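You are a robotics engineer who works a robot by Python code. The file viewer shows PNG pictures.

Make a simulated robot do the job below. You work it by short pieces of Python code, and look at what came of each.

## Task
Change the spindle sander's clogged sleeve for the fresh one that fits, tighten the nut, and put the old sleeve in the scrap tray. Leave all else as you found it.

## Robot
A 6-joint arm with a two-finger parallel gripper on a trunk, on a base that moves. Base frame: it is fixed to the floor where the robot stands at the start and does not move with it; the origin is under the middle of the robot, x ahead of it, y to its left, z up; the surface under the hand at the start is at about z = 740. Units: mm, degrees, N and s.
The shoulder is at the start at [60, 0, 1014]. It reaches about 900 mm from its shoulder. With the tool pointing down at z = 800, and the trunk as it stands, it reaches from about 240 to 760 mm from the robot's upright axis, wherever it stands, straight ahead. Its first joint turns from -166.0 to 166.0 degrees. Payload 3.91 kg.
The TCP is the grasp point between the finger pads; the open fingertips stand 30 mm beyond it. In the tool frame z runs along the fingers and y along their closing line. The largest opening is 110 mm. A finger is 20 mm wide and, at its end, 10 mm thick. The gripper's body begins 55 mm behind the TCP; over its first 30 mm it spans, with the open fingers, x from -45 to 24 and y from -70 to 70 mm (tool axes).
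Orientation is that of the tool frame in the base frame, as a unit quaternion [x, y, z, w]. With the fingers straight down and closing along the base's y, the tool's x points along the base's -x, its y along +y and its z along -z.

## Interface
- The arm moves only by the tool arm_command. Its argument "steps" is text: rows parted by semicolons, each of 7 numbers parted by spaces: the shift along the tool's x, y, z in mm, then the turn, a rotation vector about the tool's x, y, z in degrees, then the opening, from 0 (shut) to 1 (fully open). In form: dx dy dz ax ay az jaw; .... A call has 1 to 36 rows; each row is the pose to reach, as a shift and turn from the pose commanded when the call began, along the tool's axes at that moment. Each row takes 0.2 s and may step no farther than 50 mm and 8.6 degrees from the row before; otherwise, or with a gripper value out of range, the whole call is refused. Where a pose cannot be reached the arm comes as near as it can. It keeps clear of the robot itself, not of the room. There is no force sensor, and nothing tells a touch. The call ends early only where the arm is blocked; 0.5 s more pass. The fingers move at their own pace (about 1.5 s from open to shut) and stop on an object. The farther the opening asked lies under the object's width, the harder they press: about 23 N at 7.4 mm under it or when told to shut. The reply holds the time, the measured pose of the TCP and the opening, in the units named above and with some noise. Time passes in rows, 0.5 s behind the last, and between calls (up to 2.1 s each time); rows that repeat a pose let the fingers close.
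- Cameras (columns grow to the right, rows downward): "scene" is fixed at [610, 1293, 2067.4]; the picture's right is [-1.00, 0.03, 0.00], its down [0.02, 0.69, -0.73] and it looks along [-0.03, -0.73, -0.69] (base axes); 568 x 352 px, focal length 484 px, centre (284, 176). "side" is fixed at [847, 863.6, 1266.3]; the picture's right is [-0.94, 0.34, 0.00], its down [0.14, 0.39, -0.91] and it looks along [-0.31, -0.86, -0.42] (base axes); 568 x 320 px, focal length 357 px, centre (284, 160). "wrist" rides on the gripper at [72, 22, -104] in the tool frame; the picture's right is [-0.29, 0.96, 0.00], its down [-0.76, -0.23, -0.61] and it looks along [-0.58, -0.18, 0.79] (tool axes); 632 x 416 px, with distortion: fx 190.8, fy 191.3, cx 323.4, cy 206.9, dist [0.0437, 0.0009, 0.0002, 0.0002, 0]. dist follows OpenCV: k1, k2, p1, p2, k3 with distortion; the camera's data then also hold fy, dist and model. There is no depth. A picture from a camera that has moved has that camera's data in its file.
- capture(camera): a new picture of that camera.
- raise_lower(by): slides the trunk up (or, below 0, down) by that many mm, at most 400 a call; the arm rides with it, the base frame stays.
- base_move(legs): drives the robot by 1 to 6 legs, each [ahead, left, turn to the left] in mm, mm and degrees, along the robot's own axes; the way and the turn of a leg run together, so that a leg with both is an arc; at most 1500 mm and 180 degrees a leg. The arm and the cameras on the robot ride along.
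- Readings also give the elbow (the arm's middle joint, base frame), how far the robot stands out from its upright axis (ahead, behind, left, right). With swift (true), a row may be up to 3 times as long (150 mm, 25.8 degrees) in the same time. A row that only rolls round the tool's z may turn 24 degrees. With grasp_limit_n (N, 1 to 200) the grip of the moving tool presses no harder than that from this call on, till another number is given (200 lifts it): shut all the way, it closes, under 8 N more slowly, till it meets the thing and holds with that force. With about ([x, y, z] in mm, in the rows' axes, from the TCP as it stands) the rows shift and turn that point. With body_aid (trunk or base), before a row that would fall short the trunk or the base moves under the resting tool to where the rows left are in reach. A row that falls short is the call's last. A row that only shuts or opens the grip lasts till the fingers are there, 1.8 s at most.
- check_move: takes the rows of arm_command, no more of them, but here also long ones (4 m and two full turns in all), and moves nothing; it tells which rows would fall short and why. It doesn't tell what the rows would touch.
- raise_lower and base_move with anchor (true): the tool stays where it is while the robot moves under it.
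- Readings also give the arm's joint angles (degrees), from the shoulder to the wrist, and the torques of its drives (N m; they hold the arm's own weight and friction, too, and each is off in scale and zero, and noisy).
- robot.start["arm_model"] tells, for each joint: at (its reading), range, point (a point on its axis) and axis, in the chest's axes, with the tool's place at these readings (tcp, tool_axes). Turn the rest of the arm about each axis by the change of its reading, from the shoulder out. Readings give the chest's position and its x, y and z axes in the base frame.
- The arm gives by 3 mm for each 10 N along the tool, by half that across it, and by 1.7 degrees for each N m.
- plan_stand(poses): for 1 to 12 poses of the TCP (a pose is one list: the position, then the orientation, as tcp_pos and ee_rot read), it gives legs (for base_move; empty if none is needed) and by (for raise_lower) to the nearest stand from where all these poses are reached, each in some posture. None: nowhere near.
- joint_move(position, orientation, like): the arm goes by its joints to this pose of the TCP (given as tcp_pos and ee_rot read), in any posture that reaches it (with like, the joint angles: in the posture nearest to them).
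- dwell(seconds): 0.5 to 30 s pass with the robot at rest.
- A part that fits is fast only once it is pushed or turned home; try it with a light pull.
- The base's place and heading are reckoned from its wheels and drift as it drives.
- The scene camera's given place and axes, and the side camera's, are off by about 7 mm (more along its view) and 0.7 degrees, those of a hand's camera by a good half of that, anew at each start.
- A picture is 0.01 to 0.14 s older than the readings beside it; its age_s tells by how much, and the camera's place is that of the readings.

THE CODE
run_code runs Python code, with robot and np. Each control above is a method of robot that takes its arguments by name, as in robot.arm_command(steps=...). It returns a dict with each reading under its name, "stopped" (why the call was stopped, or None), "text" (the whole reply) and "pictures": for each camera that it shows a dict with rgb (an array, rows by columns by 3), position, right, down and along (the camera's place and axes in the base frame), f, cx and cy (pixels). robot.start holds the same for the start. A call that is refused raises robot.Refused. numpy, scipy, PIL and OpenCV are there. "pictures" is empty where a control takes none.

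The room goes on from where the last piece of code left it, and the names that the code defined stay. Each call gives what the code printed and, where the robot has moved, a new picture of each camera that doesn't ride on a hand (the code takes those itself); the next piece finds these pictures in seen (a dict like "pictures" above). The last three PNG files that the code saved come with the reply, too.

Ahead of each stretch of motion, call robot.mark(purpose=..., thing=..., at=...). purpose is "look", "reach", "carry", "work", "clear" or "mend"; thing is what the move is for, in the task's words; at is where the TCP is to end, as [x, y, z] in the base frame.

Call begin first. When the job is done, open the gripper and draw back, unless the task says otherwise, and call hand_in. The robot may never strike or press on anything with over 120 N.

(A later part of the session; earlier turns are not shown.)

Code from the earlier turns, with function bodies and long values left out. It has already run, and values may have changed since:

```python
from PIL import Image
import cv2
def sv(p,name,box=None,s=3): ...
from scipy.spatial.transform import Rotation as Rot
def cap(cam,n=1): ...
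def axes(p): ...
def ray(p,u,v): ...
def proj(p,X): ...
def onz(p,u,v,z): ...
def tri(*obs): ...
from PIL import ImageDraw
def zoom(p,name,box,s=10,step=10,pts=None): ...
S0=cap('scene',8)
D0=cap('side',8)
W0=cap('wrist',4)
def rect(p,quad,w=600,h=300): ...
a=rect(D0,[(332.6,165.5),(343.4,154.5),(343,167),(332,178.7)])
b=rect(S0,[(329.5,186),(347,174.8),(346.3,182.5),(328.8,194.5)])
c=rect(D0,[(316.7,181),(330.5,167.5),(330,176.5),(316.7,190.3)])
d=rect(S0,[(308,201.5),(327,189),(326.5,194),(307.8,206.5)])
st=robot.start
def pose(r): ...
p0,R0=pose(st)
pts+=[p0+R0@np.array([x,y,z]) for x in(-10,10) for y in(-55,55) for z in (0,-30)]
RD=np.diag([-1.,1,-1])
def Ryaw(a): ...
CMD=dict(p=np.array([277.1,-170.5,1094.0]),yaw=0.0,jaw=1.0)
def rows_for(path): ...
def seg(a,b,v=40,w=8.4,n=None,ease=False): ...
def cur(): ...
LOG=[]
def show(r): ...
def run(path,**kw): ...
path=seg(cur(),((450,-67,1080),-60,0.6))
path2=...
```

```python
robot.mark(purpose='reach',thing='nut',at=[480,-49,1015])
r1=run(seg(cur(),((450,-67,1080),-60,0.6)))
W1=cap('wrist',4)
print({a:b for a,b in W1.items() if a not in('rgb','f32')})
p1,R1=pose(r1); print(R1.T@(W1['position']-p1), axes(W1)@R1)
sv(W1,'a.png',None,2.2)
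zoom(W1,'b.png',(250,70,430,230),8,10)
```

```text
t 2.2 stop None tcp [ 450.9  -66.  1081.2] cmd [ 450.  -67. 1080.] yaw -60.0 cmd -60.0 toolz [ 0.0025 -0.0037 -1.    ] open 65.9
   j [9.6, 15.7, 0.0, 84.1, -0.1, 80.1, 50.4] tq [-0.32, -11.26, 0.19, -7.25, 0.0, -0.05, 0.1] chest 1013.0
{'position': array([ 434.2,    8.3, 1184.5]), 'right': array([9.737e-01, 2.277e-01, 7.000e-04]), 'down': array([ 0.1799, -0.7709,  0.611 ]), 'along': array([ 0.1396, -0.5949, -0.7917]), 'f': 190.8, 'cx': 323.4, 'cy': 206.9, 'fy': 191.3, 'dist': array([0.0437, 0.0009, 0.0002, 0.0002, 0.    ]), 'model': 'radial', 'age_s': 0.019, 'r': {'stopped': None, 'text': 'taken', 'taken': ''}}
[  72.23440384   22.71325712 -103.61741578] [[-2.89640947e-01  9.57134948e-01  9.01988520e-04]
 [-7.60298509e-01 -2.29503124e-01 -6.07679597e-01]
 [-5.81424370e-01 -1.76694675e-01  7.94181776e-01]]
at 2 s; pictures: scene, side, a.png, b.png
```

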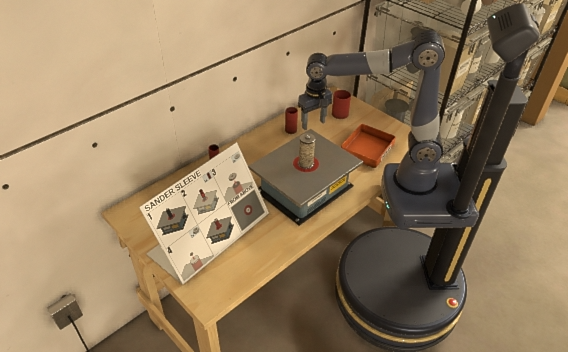

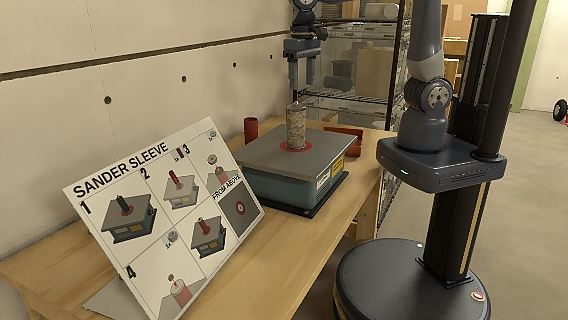

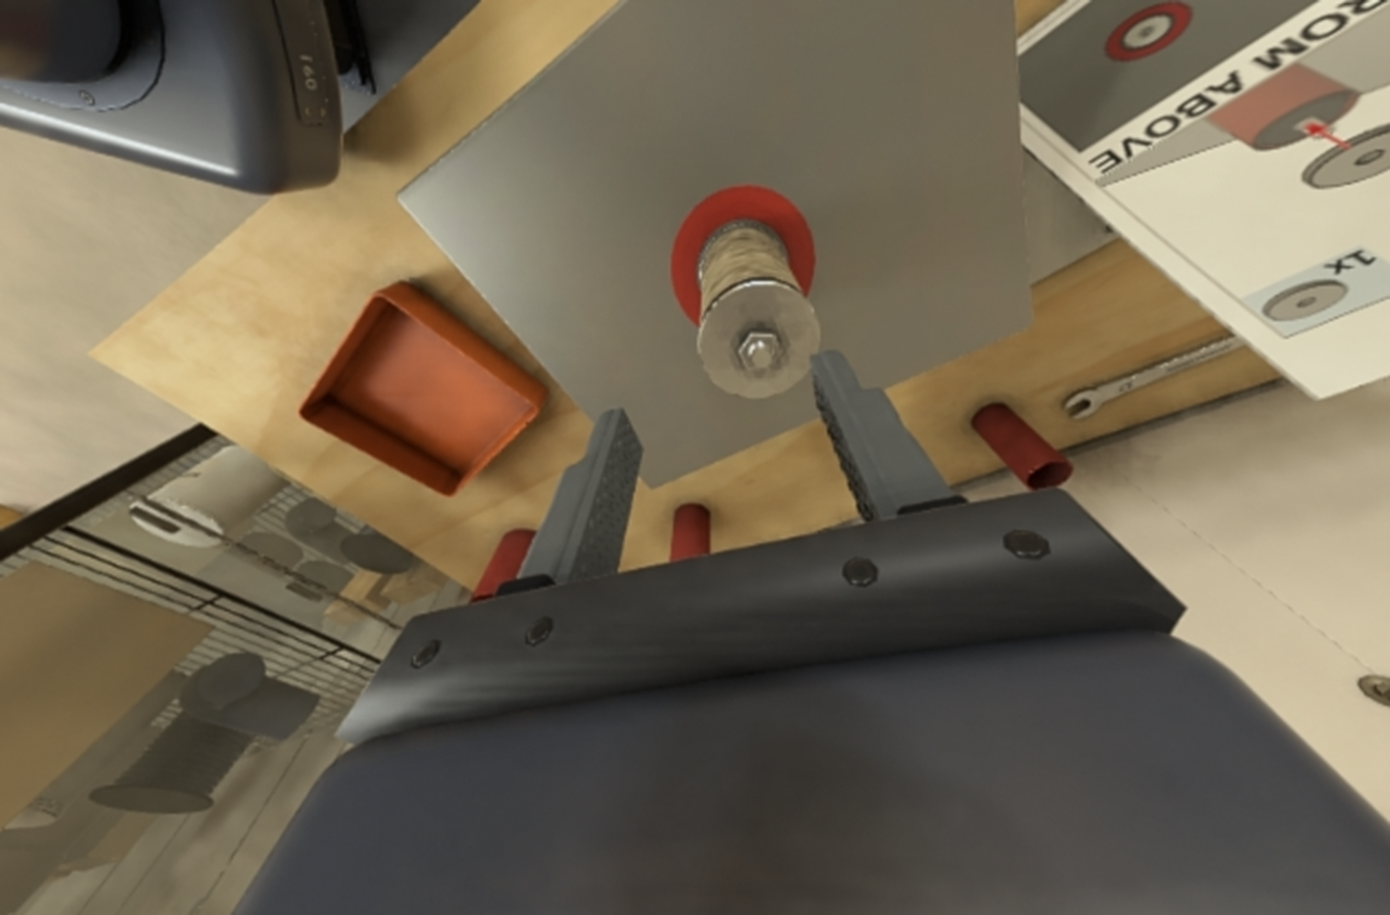

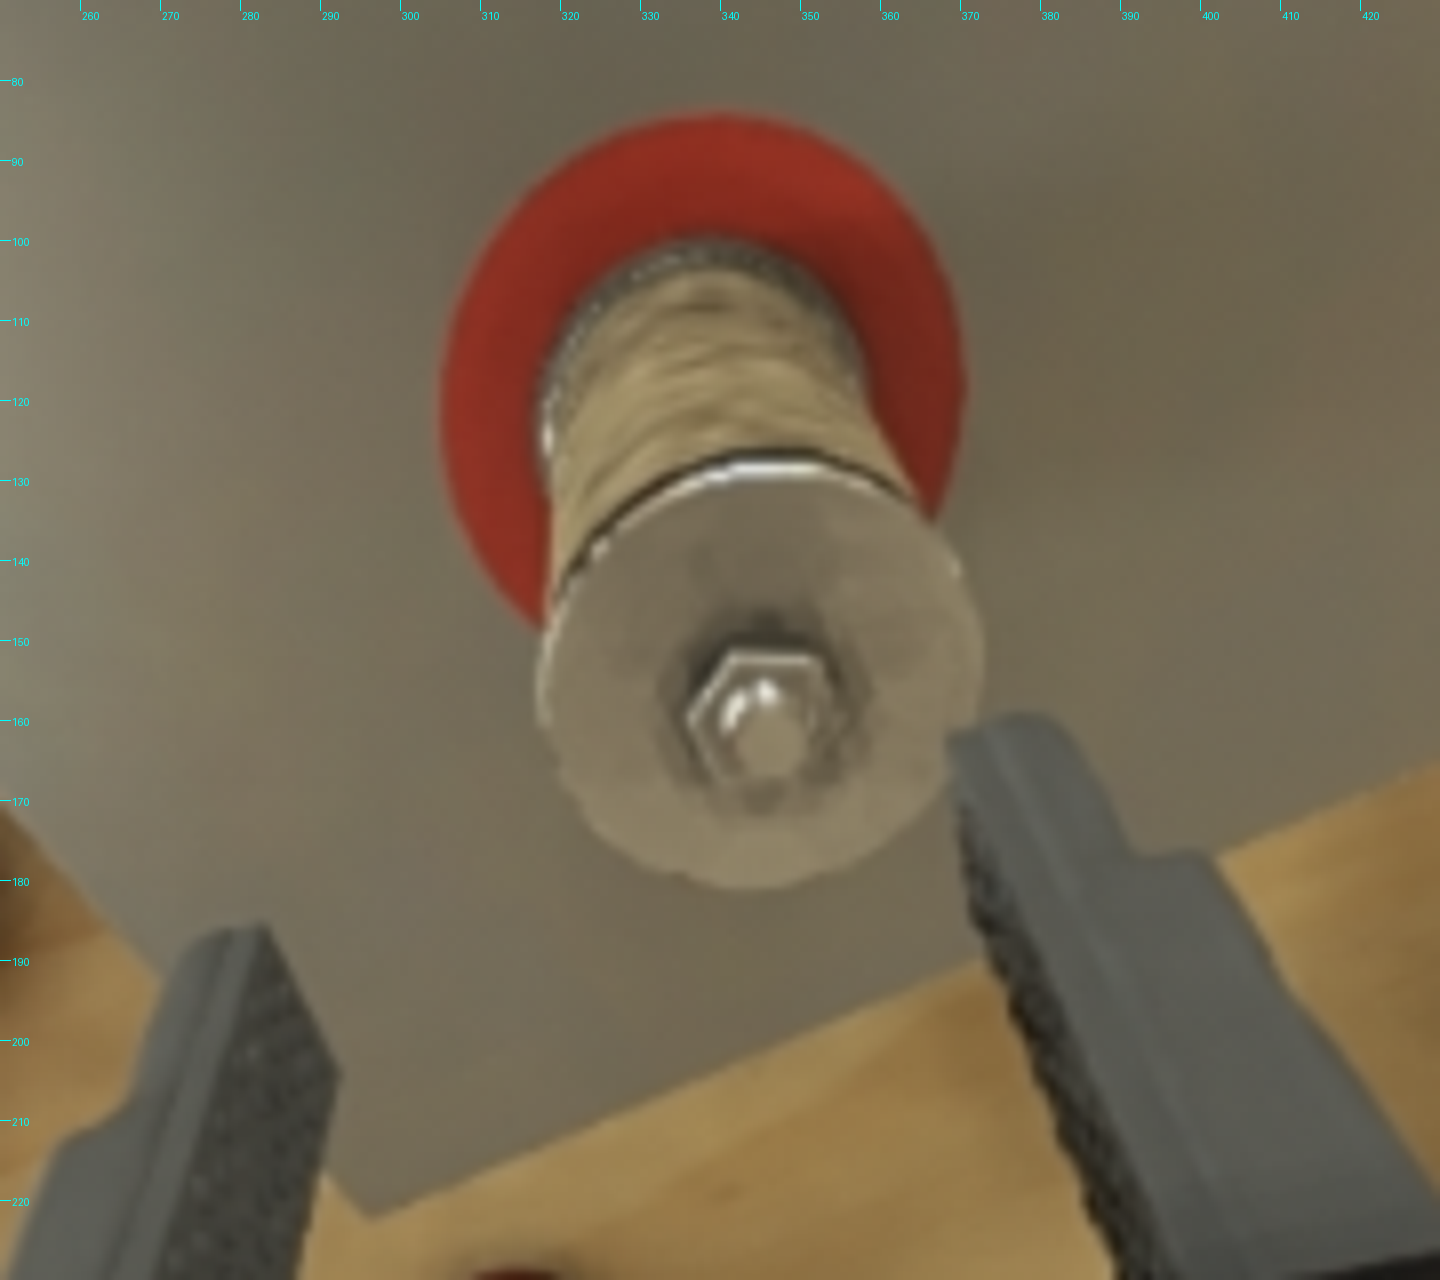

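```python
zoom(W1,'a.png',(430,130,590,235),9,10)
zoom(W1,'b.png',(450,0,632,190),7,10)
for u,v in [(485,186),(492,183),(563,154),(450,190)]: print(onz(W1,u,v,740).round(1))
print(tri((W1,345.2,159.5),(S0,307.6,136.3),(D0,296.4,103.5)))
```

```text
[ 912.3 -161.   740. ]
[ 922.5 -149.4  740. ]
[1014.6  -50.9  740. ]
[ 833.2 -191.6  740. ]
(array([476.6, -68.1, 983.3]), [4.2, 5.9, 3.7])
at 2 s; pictures: a.png, b.png
```

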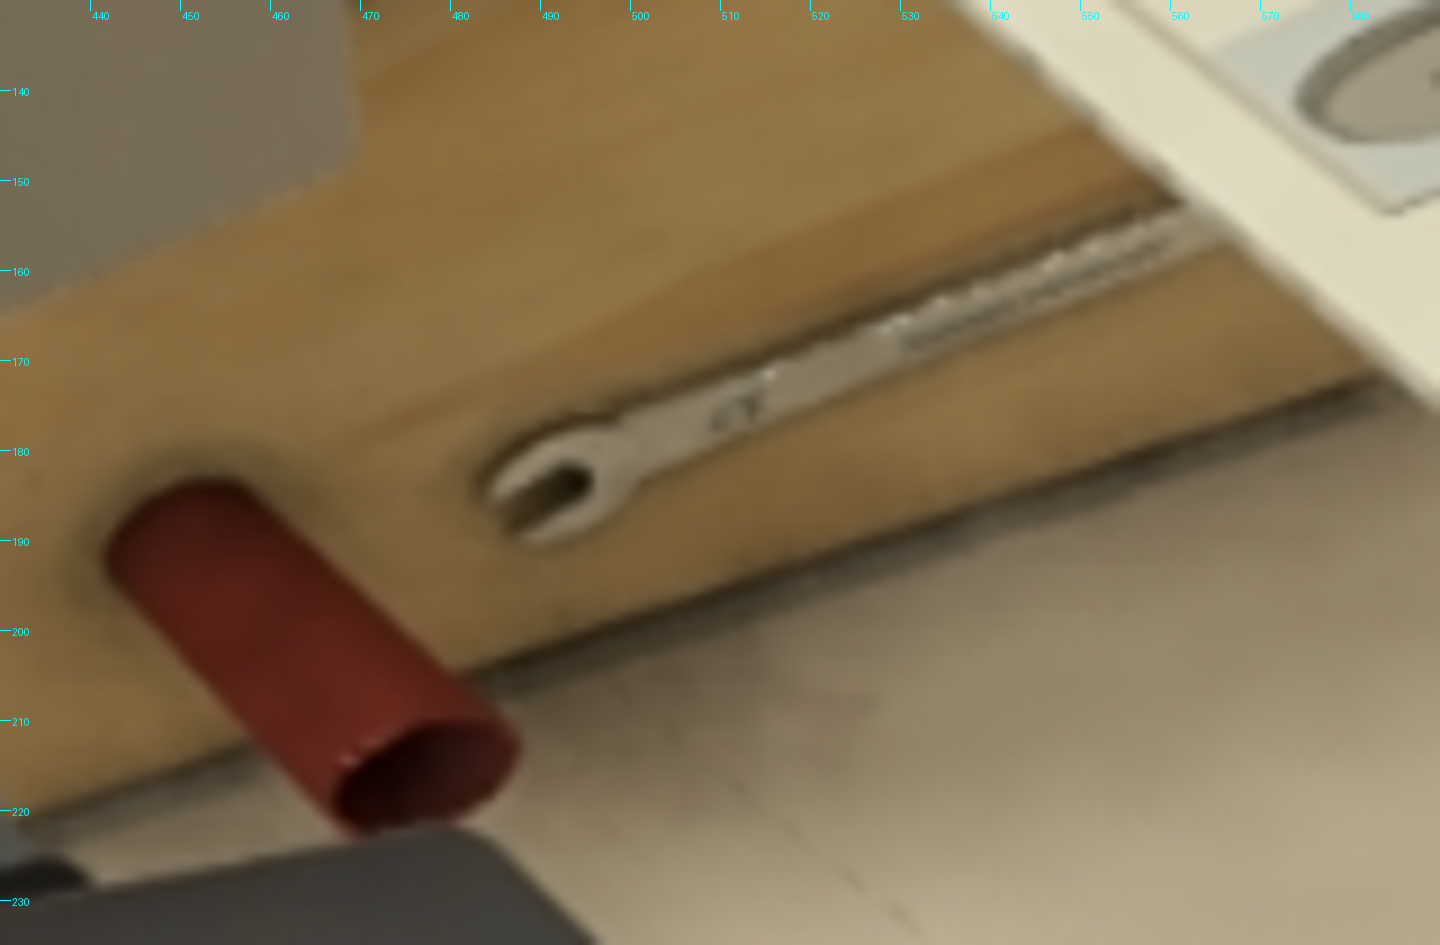

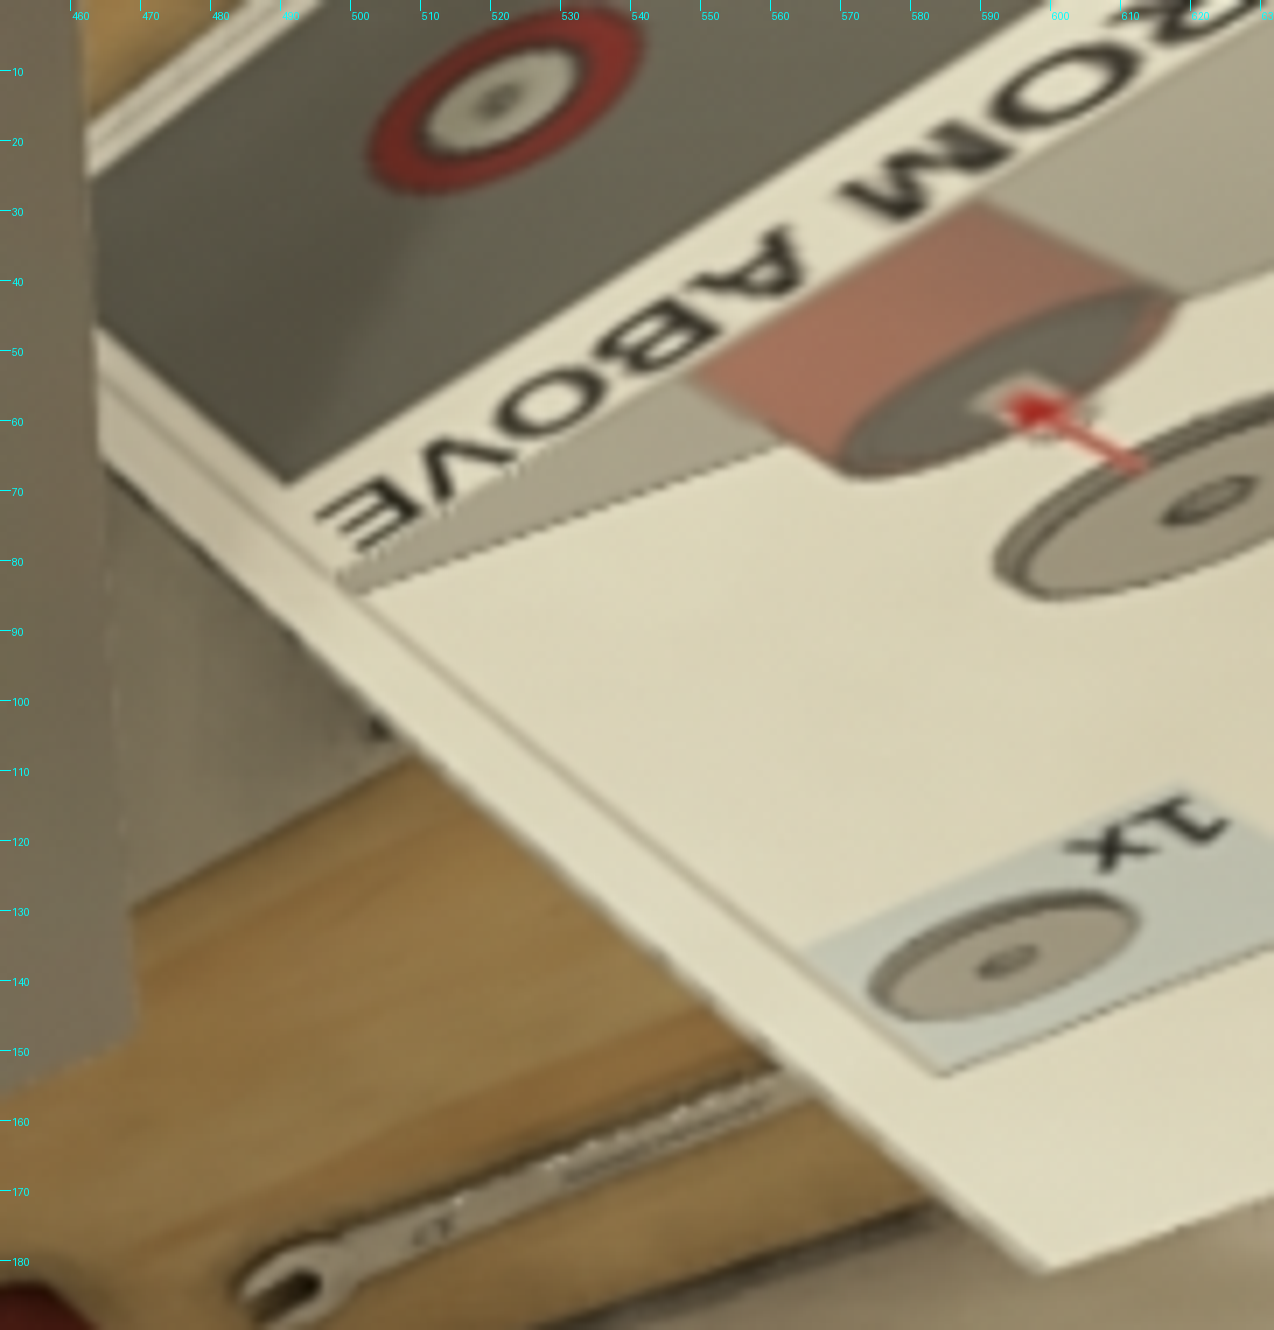

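```python
def tiles(items,name,h=9,s=18):
    ims=[]
    for p,u,v in items:
        u0,v0=int(round(u))-h,int(round(v))-h
        im=Image.fromarray(p['rgb']).crop((u0,v0,u0+2*h,v0+2*h)).resize((2*h*s,2*h*s),Image.BICUBIC)
        d=ImageDraw.Draw(im); x,y=(u-u0)*s,(v-v0)*s
        d.line([x-6,y,x+6,y],fill=(0,255,0)); d.line([x,y-6,x,y+6],fill=(0,255,0)); d.text((2,2),'%.1f,%.1f'%(u,v),fill=(0,255,255))
        ims.append(im)
    n=4; W=2*h*s; out=Image.new('RGB',(n*W,((len(ims)+n-1)//n)*W))
    for i,im in enumerate(ims): out.paste(im,((i%n)*W,(i//n)*W))
    out.save(name)
tiles([(W0,258,192),(W0,269.5,211.5),(W0,400,153.5),(W0,400.7,177),(W1,283.3,185.2),(W1,292.8,204.2),(W1,368.2,162),(W1,296.5,222.2),(W1,181,90),(W1,469.5,148),(W0,298.5,211),(W0,386.6,77.8),(W0,522.3,186),(W1,41,161),(W0,607,216),(W0,83,180)],'a.png')
S1=cap('scene',6); D1=cap('side',6)
zoom(D1,'b.png',(270,40,330,120),14,10,proj(D1,[p1+R1@np.array([x,y,30]) for x in(-10,10) for y in(-43,-33,33,43)]))
zoom(S1,'c.png',(290,90,345,150),16,10,proj(S1,[p1+R1@np.array([x,y,30]) for x in(-10,10) for y in(-43,-33,33,43)]))
```

```text
at 2 s; pictures: a.png, b.png, c.png
```

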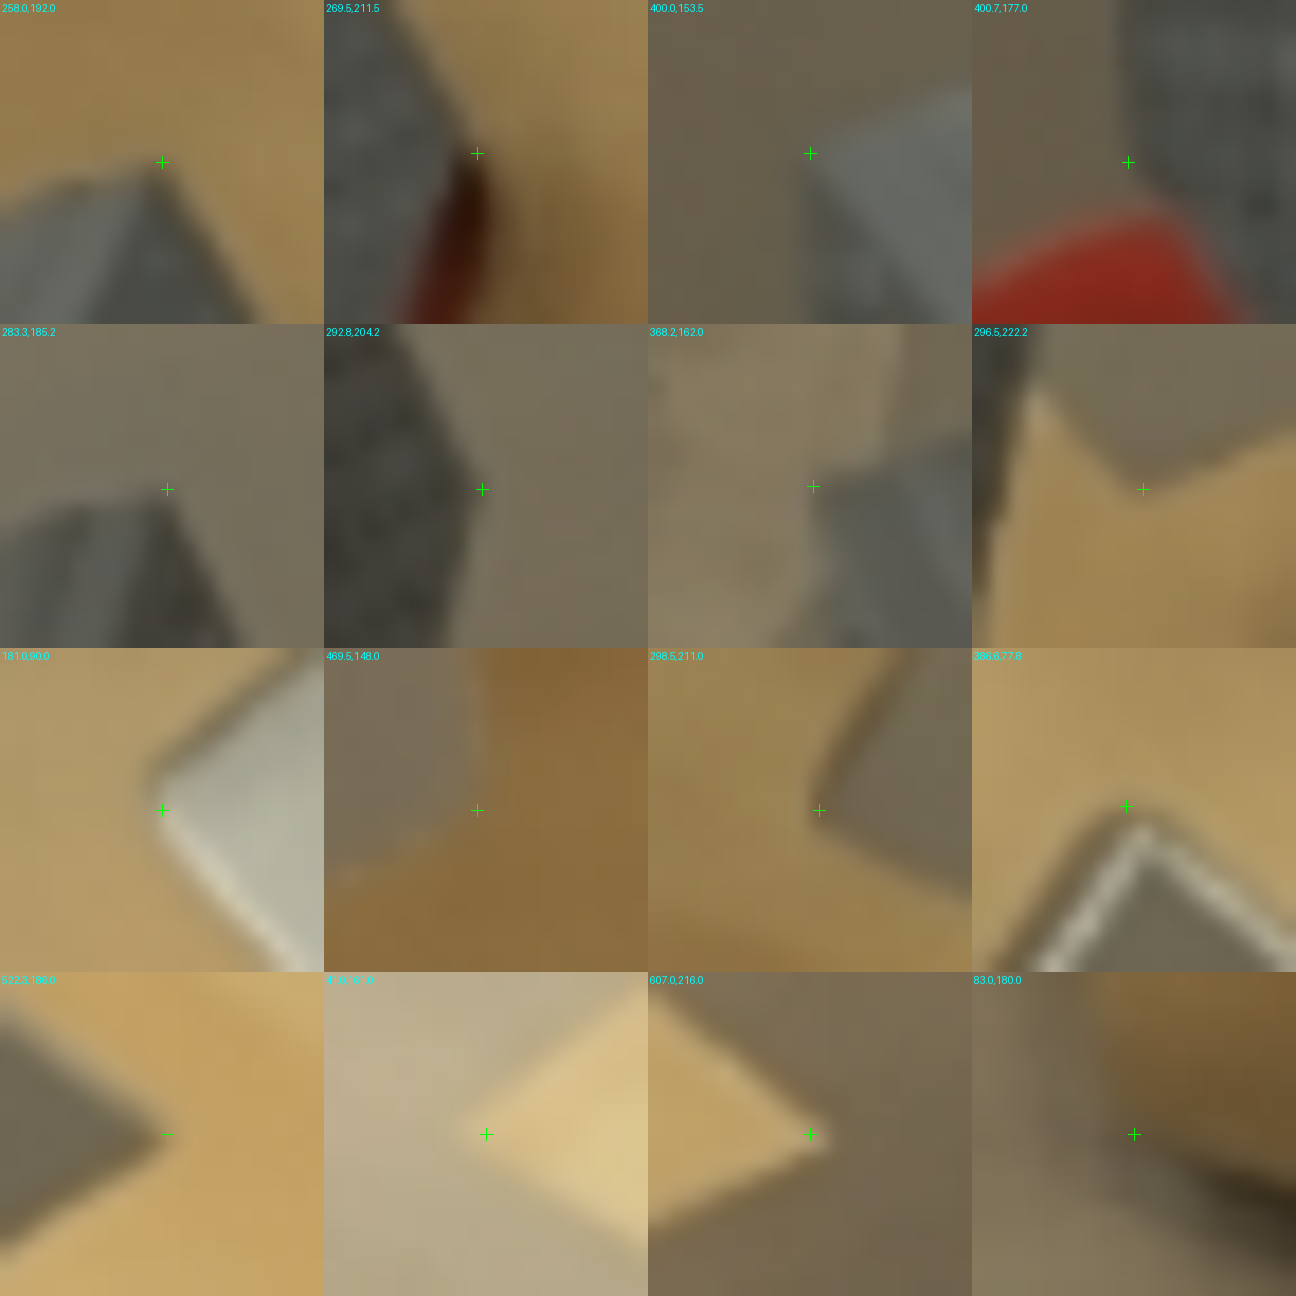

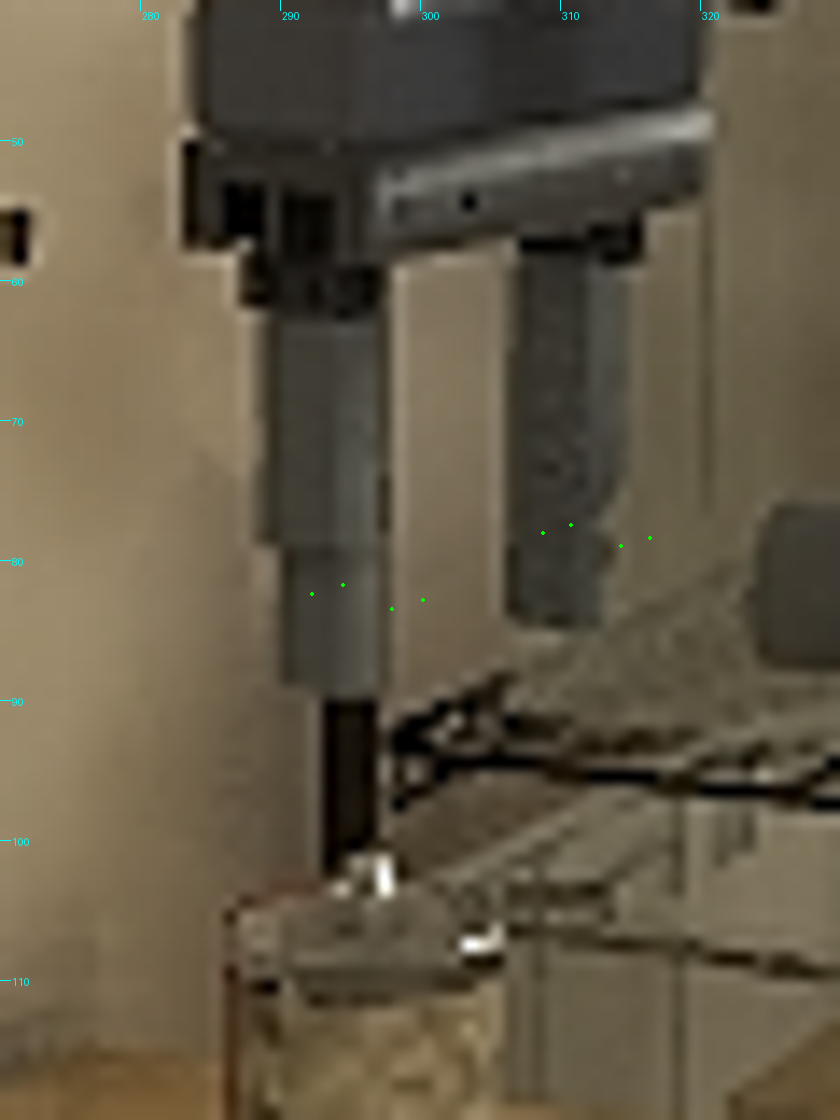

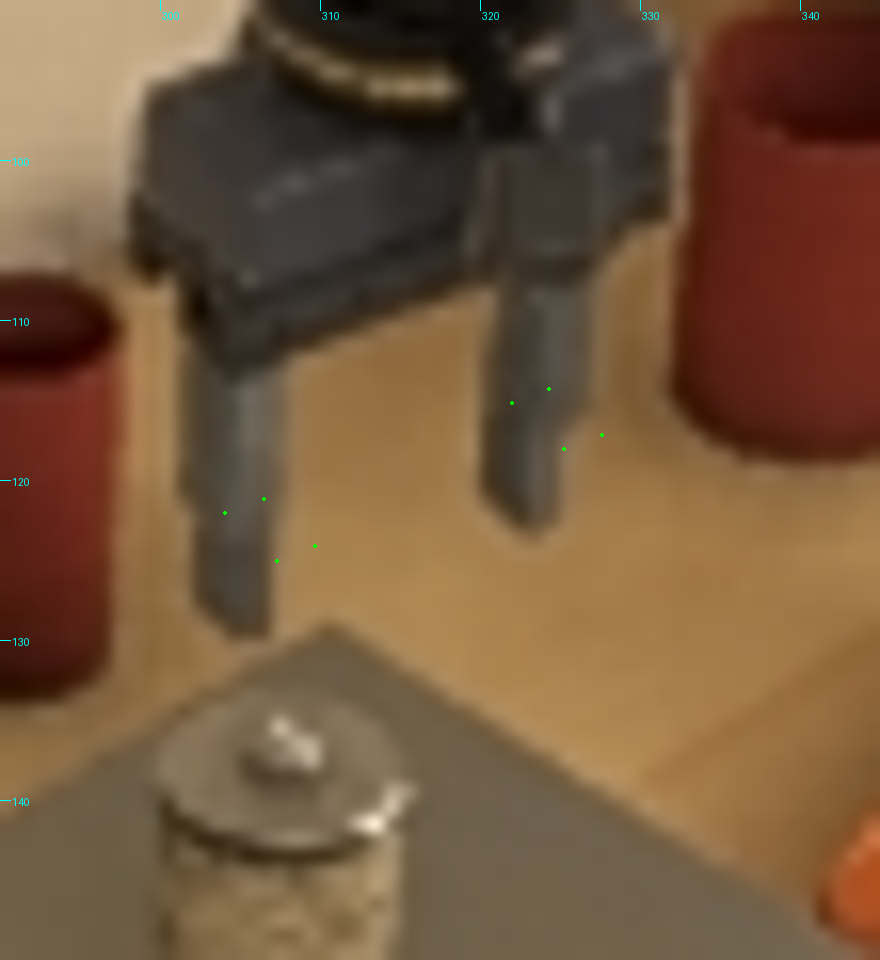

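```python
from scipy.optimize import least_squares
from scipy.ndimage import map_coordinates
# nominal wrist mount
RC0=np.array([[-0.2897,0.9571,0.0],[-0.7599,-0.2300,-0.6080],[-0.5819,-0.1761,0.7940]]); U,_,Vt=np.linalg.svd(RC0); RC0=U@Vt
TC0=np.array([72,22,-104.])
def toolpose(W):
    R=axes(W).T@RC0; return np.array(W['position'])-R@TC0,R
for W in(W0,W1): p,R=toolpose(W); print(p.round(2),Rot.from_matrix(R@RD.T).as_rotvec(degrees=True).round(2))
def wcam(W,c,pose_=None):
    p,R=pose_ if pose_ is not None else toolpose(W)
    A=(Rot.from_rotvec(c[3:6],degrees=True).as_matrix()@RC0)@R.T
    q=dict(W); q.update(position=p+R@(TC0+c[:3]),right=A[0],down=A[1],along=A[2]); return q
def fcam(S,c):
    A0=axes(S); A=Rot.from_rotvec(c[3:6],degrees=True).as_matrix()@A0
    q=dict(S); q.update(position=np.array(S['position'])+A0.T@c[:3],right=A[0],down=A[1],along=A[2]); return q
def redness(p):
    f=p['f32']; return (f[...,0]-f[...,1])/(f[...,0]+f[...,1]+10)
def edge_pts(img,c,angs,r0,r1,sign=-1,minstep=0):
    out=[]
    for a in np.radians(angs):
        rs=np.arange(r0,r1,0.1); u=c[0]+rs*np.cos(a); v=c[1]+rs*np.sin(a)
        g=sign*np.gradient(cv2.GaussianBlur(map_coordinates(img,[v-0.5,u-0.5],order=3)[None].astype(np.float32),(0,0),5)[0])
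        i=np.argmax(g)
        if 2<i<len(rs)-3 and g[i]>minstep: out.append((u[i],v[i]))
    return np.array(out)
ringW1=edge_pts(redness(W1),(338,120),np.arange(130,385,10),27,42)
ringW0=edge_pts(redness(W0),(400,200),np.arange(120,275,10),15,28)
ringS=edge_pts(redness(S0),(306,163.7),np.arange(-35,215,15),7,16)
ringD=edge_pts(redness(D0),(296,145.7),np.arange(-20,200,12),5,20)
washW1=np.array([(317.3,155),(318.3,162),(322.5,171.5),(330,178),(338,180.5),(345,181),(353,179),(362,173.5),(371.8,160),(372.9,152),(371,143),(366.5,135.5),(358,130),(346,128),(336,130.3),(325,138),(319.5,146)])
obs=[('S','far',310.5,128.8),('S','right',363,161.3),('S','near',300.3,205),('S','left',248.3,165.8),
('D','far',281.3,123.8),('D','right',357.2,136),('D','near',315.8,177.6),
('W0','far',298.7,211.3),('W0','right',387.4,79),('W0','near',522.5,186.2),
('W1','far',296.3,222.6),('W1','right',180.7,89.6),('W1','left',470,148.2),
('S','wash',307.6,138.2),('D','wash',296.3,106.5),
('S','b1',333.8,85.3),('W0','b1',82,181),('W1','b2',40,161),('W0','b3',608,216.3),('S','b3',205,324.5)]
fobs=[(110,10,-1,258,191.8),(110,-10,-1,269,211.5),(110,10,1,400,153.5),(110,-10,1,400.7,177),(66,10,-1,283.2,185.2),(66,-10,-1,292.8,204.2),(66,10,1,368.1,162)]
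pa,Ra=toolpose(W0); pb,Rb=toolpose(W1)
tipobs=[('D',pb+Rb@[0,38,30],293.8,89.0),('D',pb+Rb@[0,-38,30],309.8,84.2),('S',pb+Rb@[0,38,30],304.6,128.6),('S',pb+Rb@[0,-38,30],322.6,121.8),('S',pa+Ra@[0,60,30],361,114.3)]
def circ_res(cam,pts,c,z,r):
    X=np.array([onz(cam,u,v,z) for u,v in pts]); d=np.linalg.norm(X-cam['position'],axis=1)
    return (np.linalg.norm(X[:,:2]-c,axis=1)-r)*cam['f']/d
def unpack(x):
    return dict(cw=x[:6],cs=x[6:12],cd=x[12:18],c=x[18:20],zt=x[20],zw=x[21],rr=x[22],rw=x[23],tc=x[24:26],ta=x[26],hw=x[27],hd=x[28],b1=x[29:31],b3=x[31:33],zb=x[33])
def res(x):
    q=unpack(x); C=dict(S=fcam(S0,q['cs']),D=fcam(D0,q['cd']),W0=wcam(W0,q['cw']),W1=wcam(W1,q['cw']))
    e=np.array([np.cos(q['ta']),np.sin(q['ta'])]); n=np.array([e[1],-e[0]])
    Pt={k:np.r_[q['tc']+a*q['hw']*e+b*q['hd']*n,q['zt']] for k,(a,b) in dict(far=(-1,1),right=(-1,-1),near=(1,-1),left=(1,1)).items()}
    Pt['wash']=np.r_[q['c'],q['zw']]; Pt['b1']=np.r_[q['b1'],q['zb']]
    o=[]
    for c,k,u,v in obs:
        if k in Pt: o+=list((proj(C[c],Pt[k])[0]-[u,v])/(1.5 if k=='b1' else 0.5))
    for op,fx,sy,u,v in fobs: o+=list((proj(C['W0'],pa+Ra@[fx,sy*op/2,30])[0]-[u,v])/0.4)
    for c,X,u,v in tipobs: o+=list((proj(C[c],X)[0]-[u,v])/0.6)
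    for c,pts in(('W1',ringW1),('W0',ringW0),('S',ringS),('D',ringD)): o+=list(circ_res(C[c],pts,q['c'],q['zt']+0.5,q['rr'])/(0.5 if c[0]=='W' else 1.5))
    o+=list(circ_res(C['W1'],washW1,q['c'],q['zw'],q['rw'])/0.6)
    o+=list(q['cw'][:3]/3)+list(q['cw'][3:]/0.4)
    for k in('cs','cd'): o+=list(q[k][:3]/[7,7,12])+list(q[k][3:]/0.7)
    o+=[(q['zb']-740)/5]+list(q['b3']*1e-3)
    return np.array(o)
x0=np.r_[np.zeros(18),480,-55,880,1000,50,28,480,-55,0.73,170,140,270,-740,0,0,740]
sol=least_squares(res,x0,loss='soft_l1'); Q=unpack(sol.x)
for k,v in Q.items(): print(k,np.round(v,2))
print(np.round(sol.fun,1))
print(np.sqrt(np.diag(np.linalg.pinv(sol.jac.T@sol.jac))).round(2))
```

```text
[ 277.56 -170.01 1094.63] [-0.08 -0.   -0.13]
[ 451.3   -65.43 1080.79] [ -0.14  -0.19 -60.  ]
cw [ 3.6  -3.14  5.54  0.28 -0.26  0.02]
cs [  1.6   -1.16 -14.31  -0.46  -0.27   0.84]
cd [ 1.36 -3.5  -4.15 -0.65 -0.23 -0.32]
c [470.08 -62.5 ]
zt 872.48
zw 994.3
rr 48.76
rw 27.93
tc [470.46 -62.53]
ta 0.73
hw 168.18
hd 138.03
b1 [ 277.41 -817.52]
b3 [0. 0.]
zb 740.27
[ 0.2 -0.1 -0.2 -0.1  0.3 -0.1 -0.2  0.1  0.5  0.1 -0.6  0.1  0.1  0.4
 -0.2  1.9  0.5  1.2  0.9  0.7 -0.4 -0.1 -1.2  0.4 -0.6 -0.1 -0.  -0.1
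 -0.3  0.1 -0.3 -0.3  0.  -0.2 -0.8 -0.   0.4 -2.4 -0.7 -0.7  0.8  1.7
  0.1 -0.6  0.6  1.1 -0.6  0.  -0.1 -0.7  0.3 -0.2  0.  -0.4 -0.3 -0.1
  0.4 -0.3  0.3 -0.  -0.1 -0.1  0.1  0.1 -0.   0.5  0.1  0.2  0.3  0.3
  0.  -0.1 -0.1  0.   0.3  0.2  0.1 -0.1 -0.2 -0.  -0.4 -0.   0.  -0.
  0.1 -0.1 -0.   0.2  0.5  0.1  0.4  0.2  0.2  0.  -0.1 -0.9 -1.1 -0.8
 -0.2 -0.4  0.5 -0.2 -0.2 -0.2 -0.2 -0.1 -0.2 -0.2 -0.2 -0.2 -0.3 -0.4
 -0.3 -0.2  0.1 -0.1 -0.1  0.4 -0.   0.1  0.  -3.9  0.1  0.5  0.3  0.2
  0.2  0.2  0.3  0.1  0.5 -3.9 -0.1  0.3  0.   0.1  0.3 -0.4  0.2  0.5
 -0.   0.2 -0.4 -1.   0.2  0.1  0.   0.5  0.  -0.1 -0.3 -0.3  0.2  1.2
 -1.   1.8  0.7 -0.6  0.   0.2 -0.2 -1.2 -0.7 -0.4  1.2  0.2 -0.5 -0.3
 -0.9 -0.3 -0.5  0.1  0.   0. ]
[4.70e-01 3.20e-01 4.80e-01 1.80e-01 9.00e-02 1.20e-01 6.09e+00 5.94e+00
 9.03e+00 2.00e-01 2.00e-01 2.70e-01 4.71e+00 4.65e+00 7.24e+00 2.60e-01
 2.60e-01 3.00e-01 3.10e-01 4.20e-01 1.09e+00 7.90e-01 2.20e-01 2.00e-01
 6.50e-01 5.70e-01 0.00e+00 6.20e-01 5.50e-01 3.51e+00 8.81e+00 1.00e+03
 1.00e+03 4.90e+00]
at 2 s; pictures: none, as the robot has not moved
```

```python
CW=Q['cw'].copy(); SP=Q['c'].copy(); ZW=Q['zw']; ZT=Q['zt']
def hexpts(c,z,af,ang,n=1):
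    R=af/np.sqrt(3); V=[np.r_[c[0]+R*np.cos(np.radians(ang+60*k)),c[1]+R*np.sin(np.radians(ang+60*k)),z] for k in range(7)]
    return np.array([V[k]+(V[k+1]-V[k])*t for k in range(6) for t in np.arange(n)/n])
def circ(c,z,r,n=48): a=np.arange(n)*2*np.pi/n; return np.c_[c[0]+r*np.cos(a),c[1]+r*np.sin(a),np.full(n,z)]
c1=wcam(W1,CW)
for u,v in [(335.7,159.7),(341.3,151.4),(351.7,152.2),(355,161),(339.5,168)]:
    X=onz(c1,u,v,ZW+8.4); d=X[:2]-SP; print(X.round(1),np.linalg.norm(d).round(1),np.degrees(np.arctan2(d[1],d[0])).round(1))
zoom(W1,'a.png',(325,140,365,180),25,5)
zoom(W1,'b.png',(305,115,385,195),14,5,proj(c1,np.vstack([circ(SP,ZW,28),hexpts(SP,ZW+8.4,17,9,4)])))
```

```text
[ 460.3  -64.  1002.7] 9.9 -171.2
[ 463.3  -54.8 1002.7] 10.3 131.4
[ 473.1  -53.3 1002.7] 9.7 71.6
[ 479.2  -61.  1002.7] 9.2 9.2
[ 466.4  -71.7 1002.7] 9.9 -111.6
at 2 s; pictures: a.png, b.png
```

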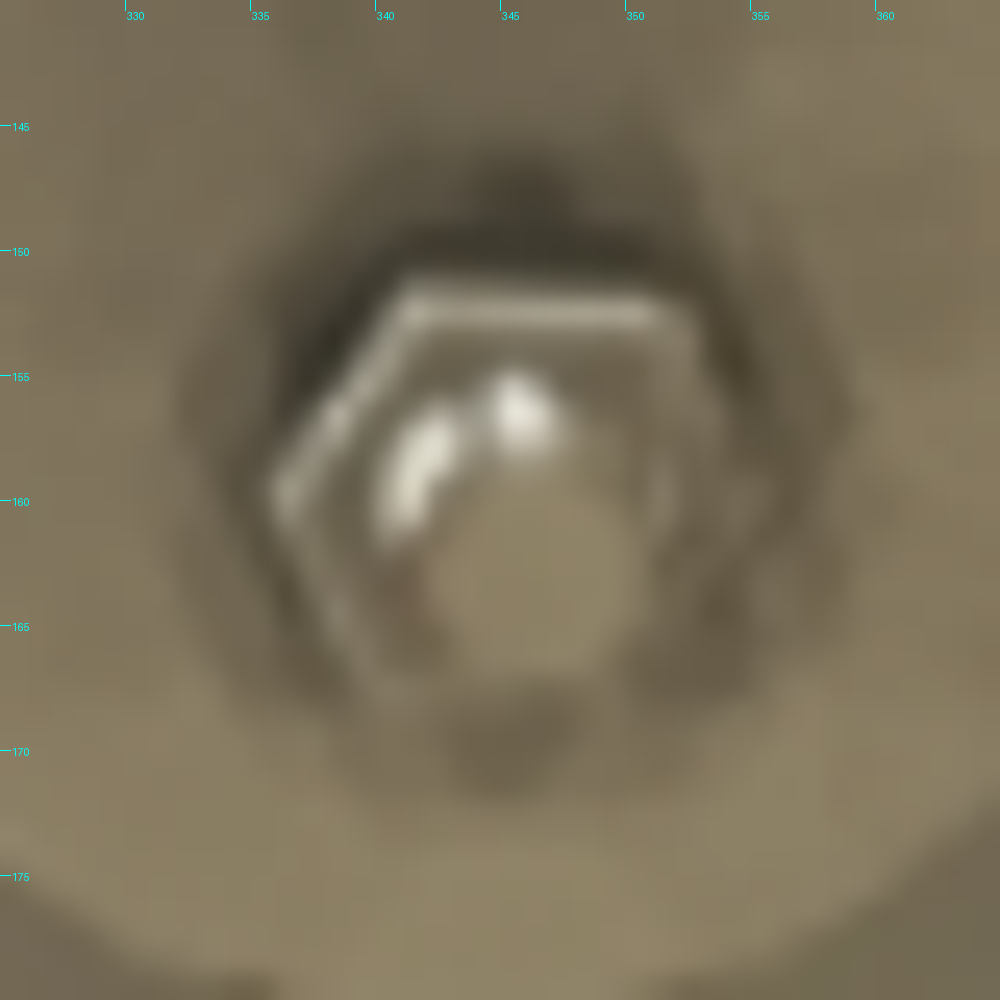

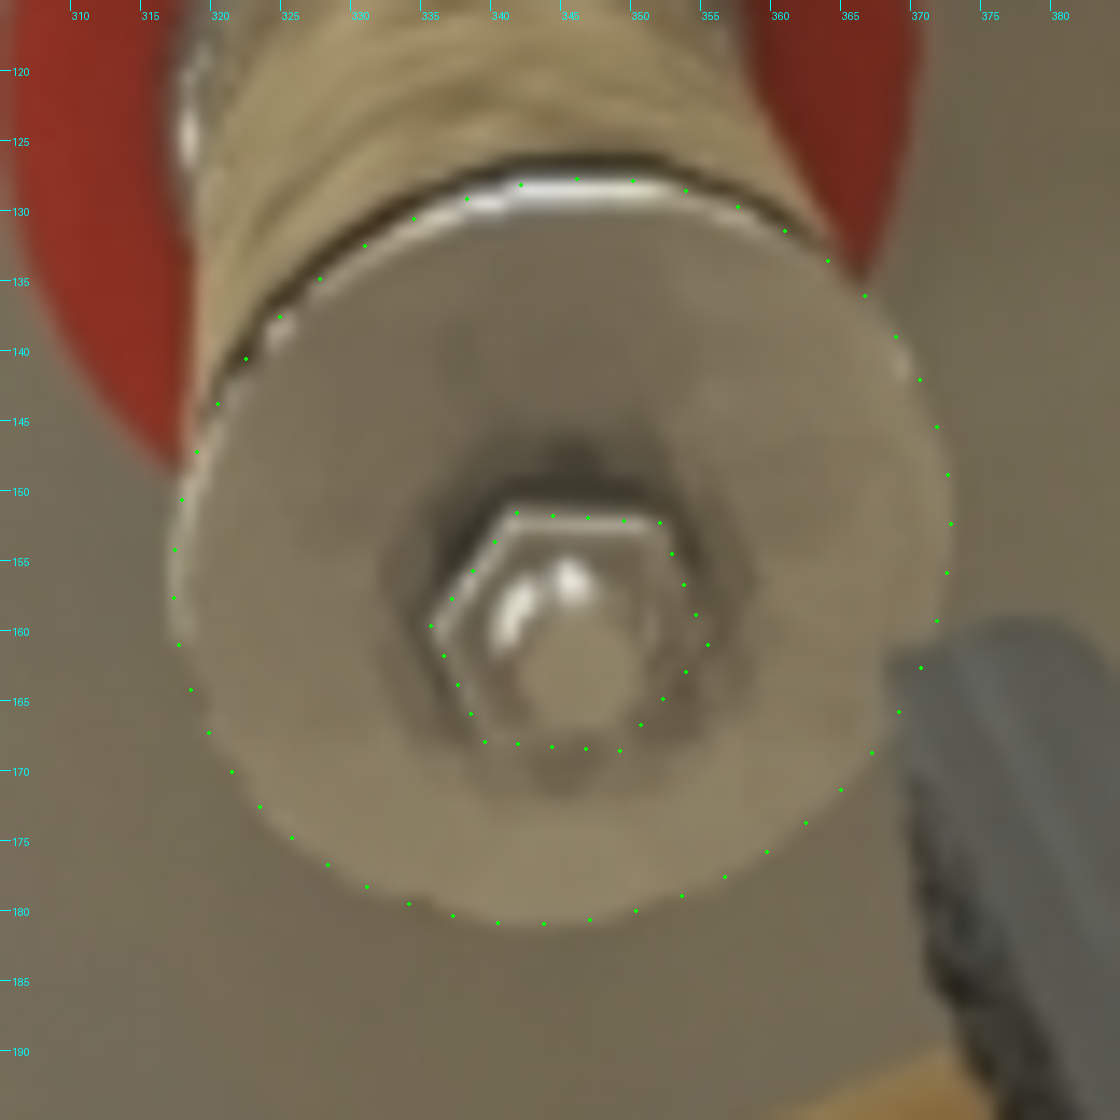

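```python
OFF=np.array([0.9,1.0,0.8])   # actual minus commanded
robot.mark(purpose='reach',thing='nut',at=[470,-62.5,1026])
tgt=(np.r_[SP,1045]-OFF,-170,0.30)
try: r2=run(seg(cur(),tgt,w=16))
except robot.Refused as e:
    print('refused',e); r2=run(seg(cur(),tgt))
W2=cap('wrist',4); p,R=toolpose(W2); print(p.round(2),Rot.from_matrix(R@RD.T).as_rotvec(degrees=True).round(2))
c2=wcam(W2,CW)
sv(W2,'a.png',None,2.2)
zoom(W2,'b.png',(265,100,385,220),11,5,proj(c2,np.vstack([circ(SP,ZW,28),hexpts(SP,ZW+8.4,17,10,4),circ(SP,ZT+.5,48.8),[p+R@[x,y*16.5,30] for x in(-10,10) for y in(-1,1)]])))
```

```text
refused row 1 steps farther than a row can; nothing moved
t 6.3 stop None tcp [ 470.5  -62.4 1045. ] cmd [ 469.2  -63.5 1044.2] yaw -170.1 cmd -170.0 toolz [-0.0018 -0.0022 -1.    ] open 32.8
   j [8.6, 20.1, 0.0, 84.8, -0.2, 75.1, 161.5] tq [-0.05, -12.74, 0.1, -7.05, -0.08, 0.07, 0.08] chest 1013.0
[ 470.07  -61.28 1045.97] [-1.300e-01 -2.300e-01 -1.702e+02]
at 6 s; pictures: scene, side, a.png, b.png
```

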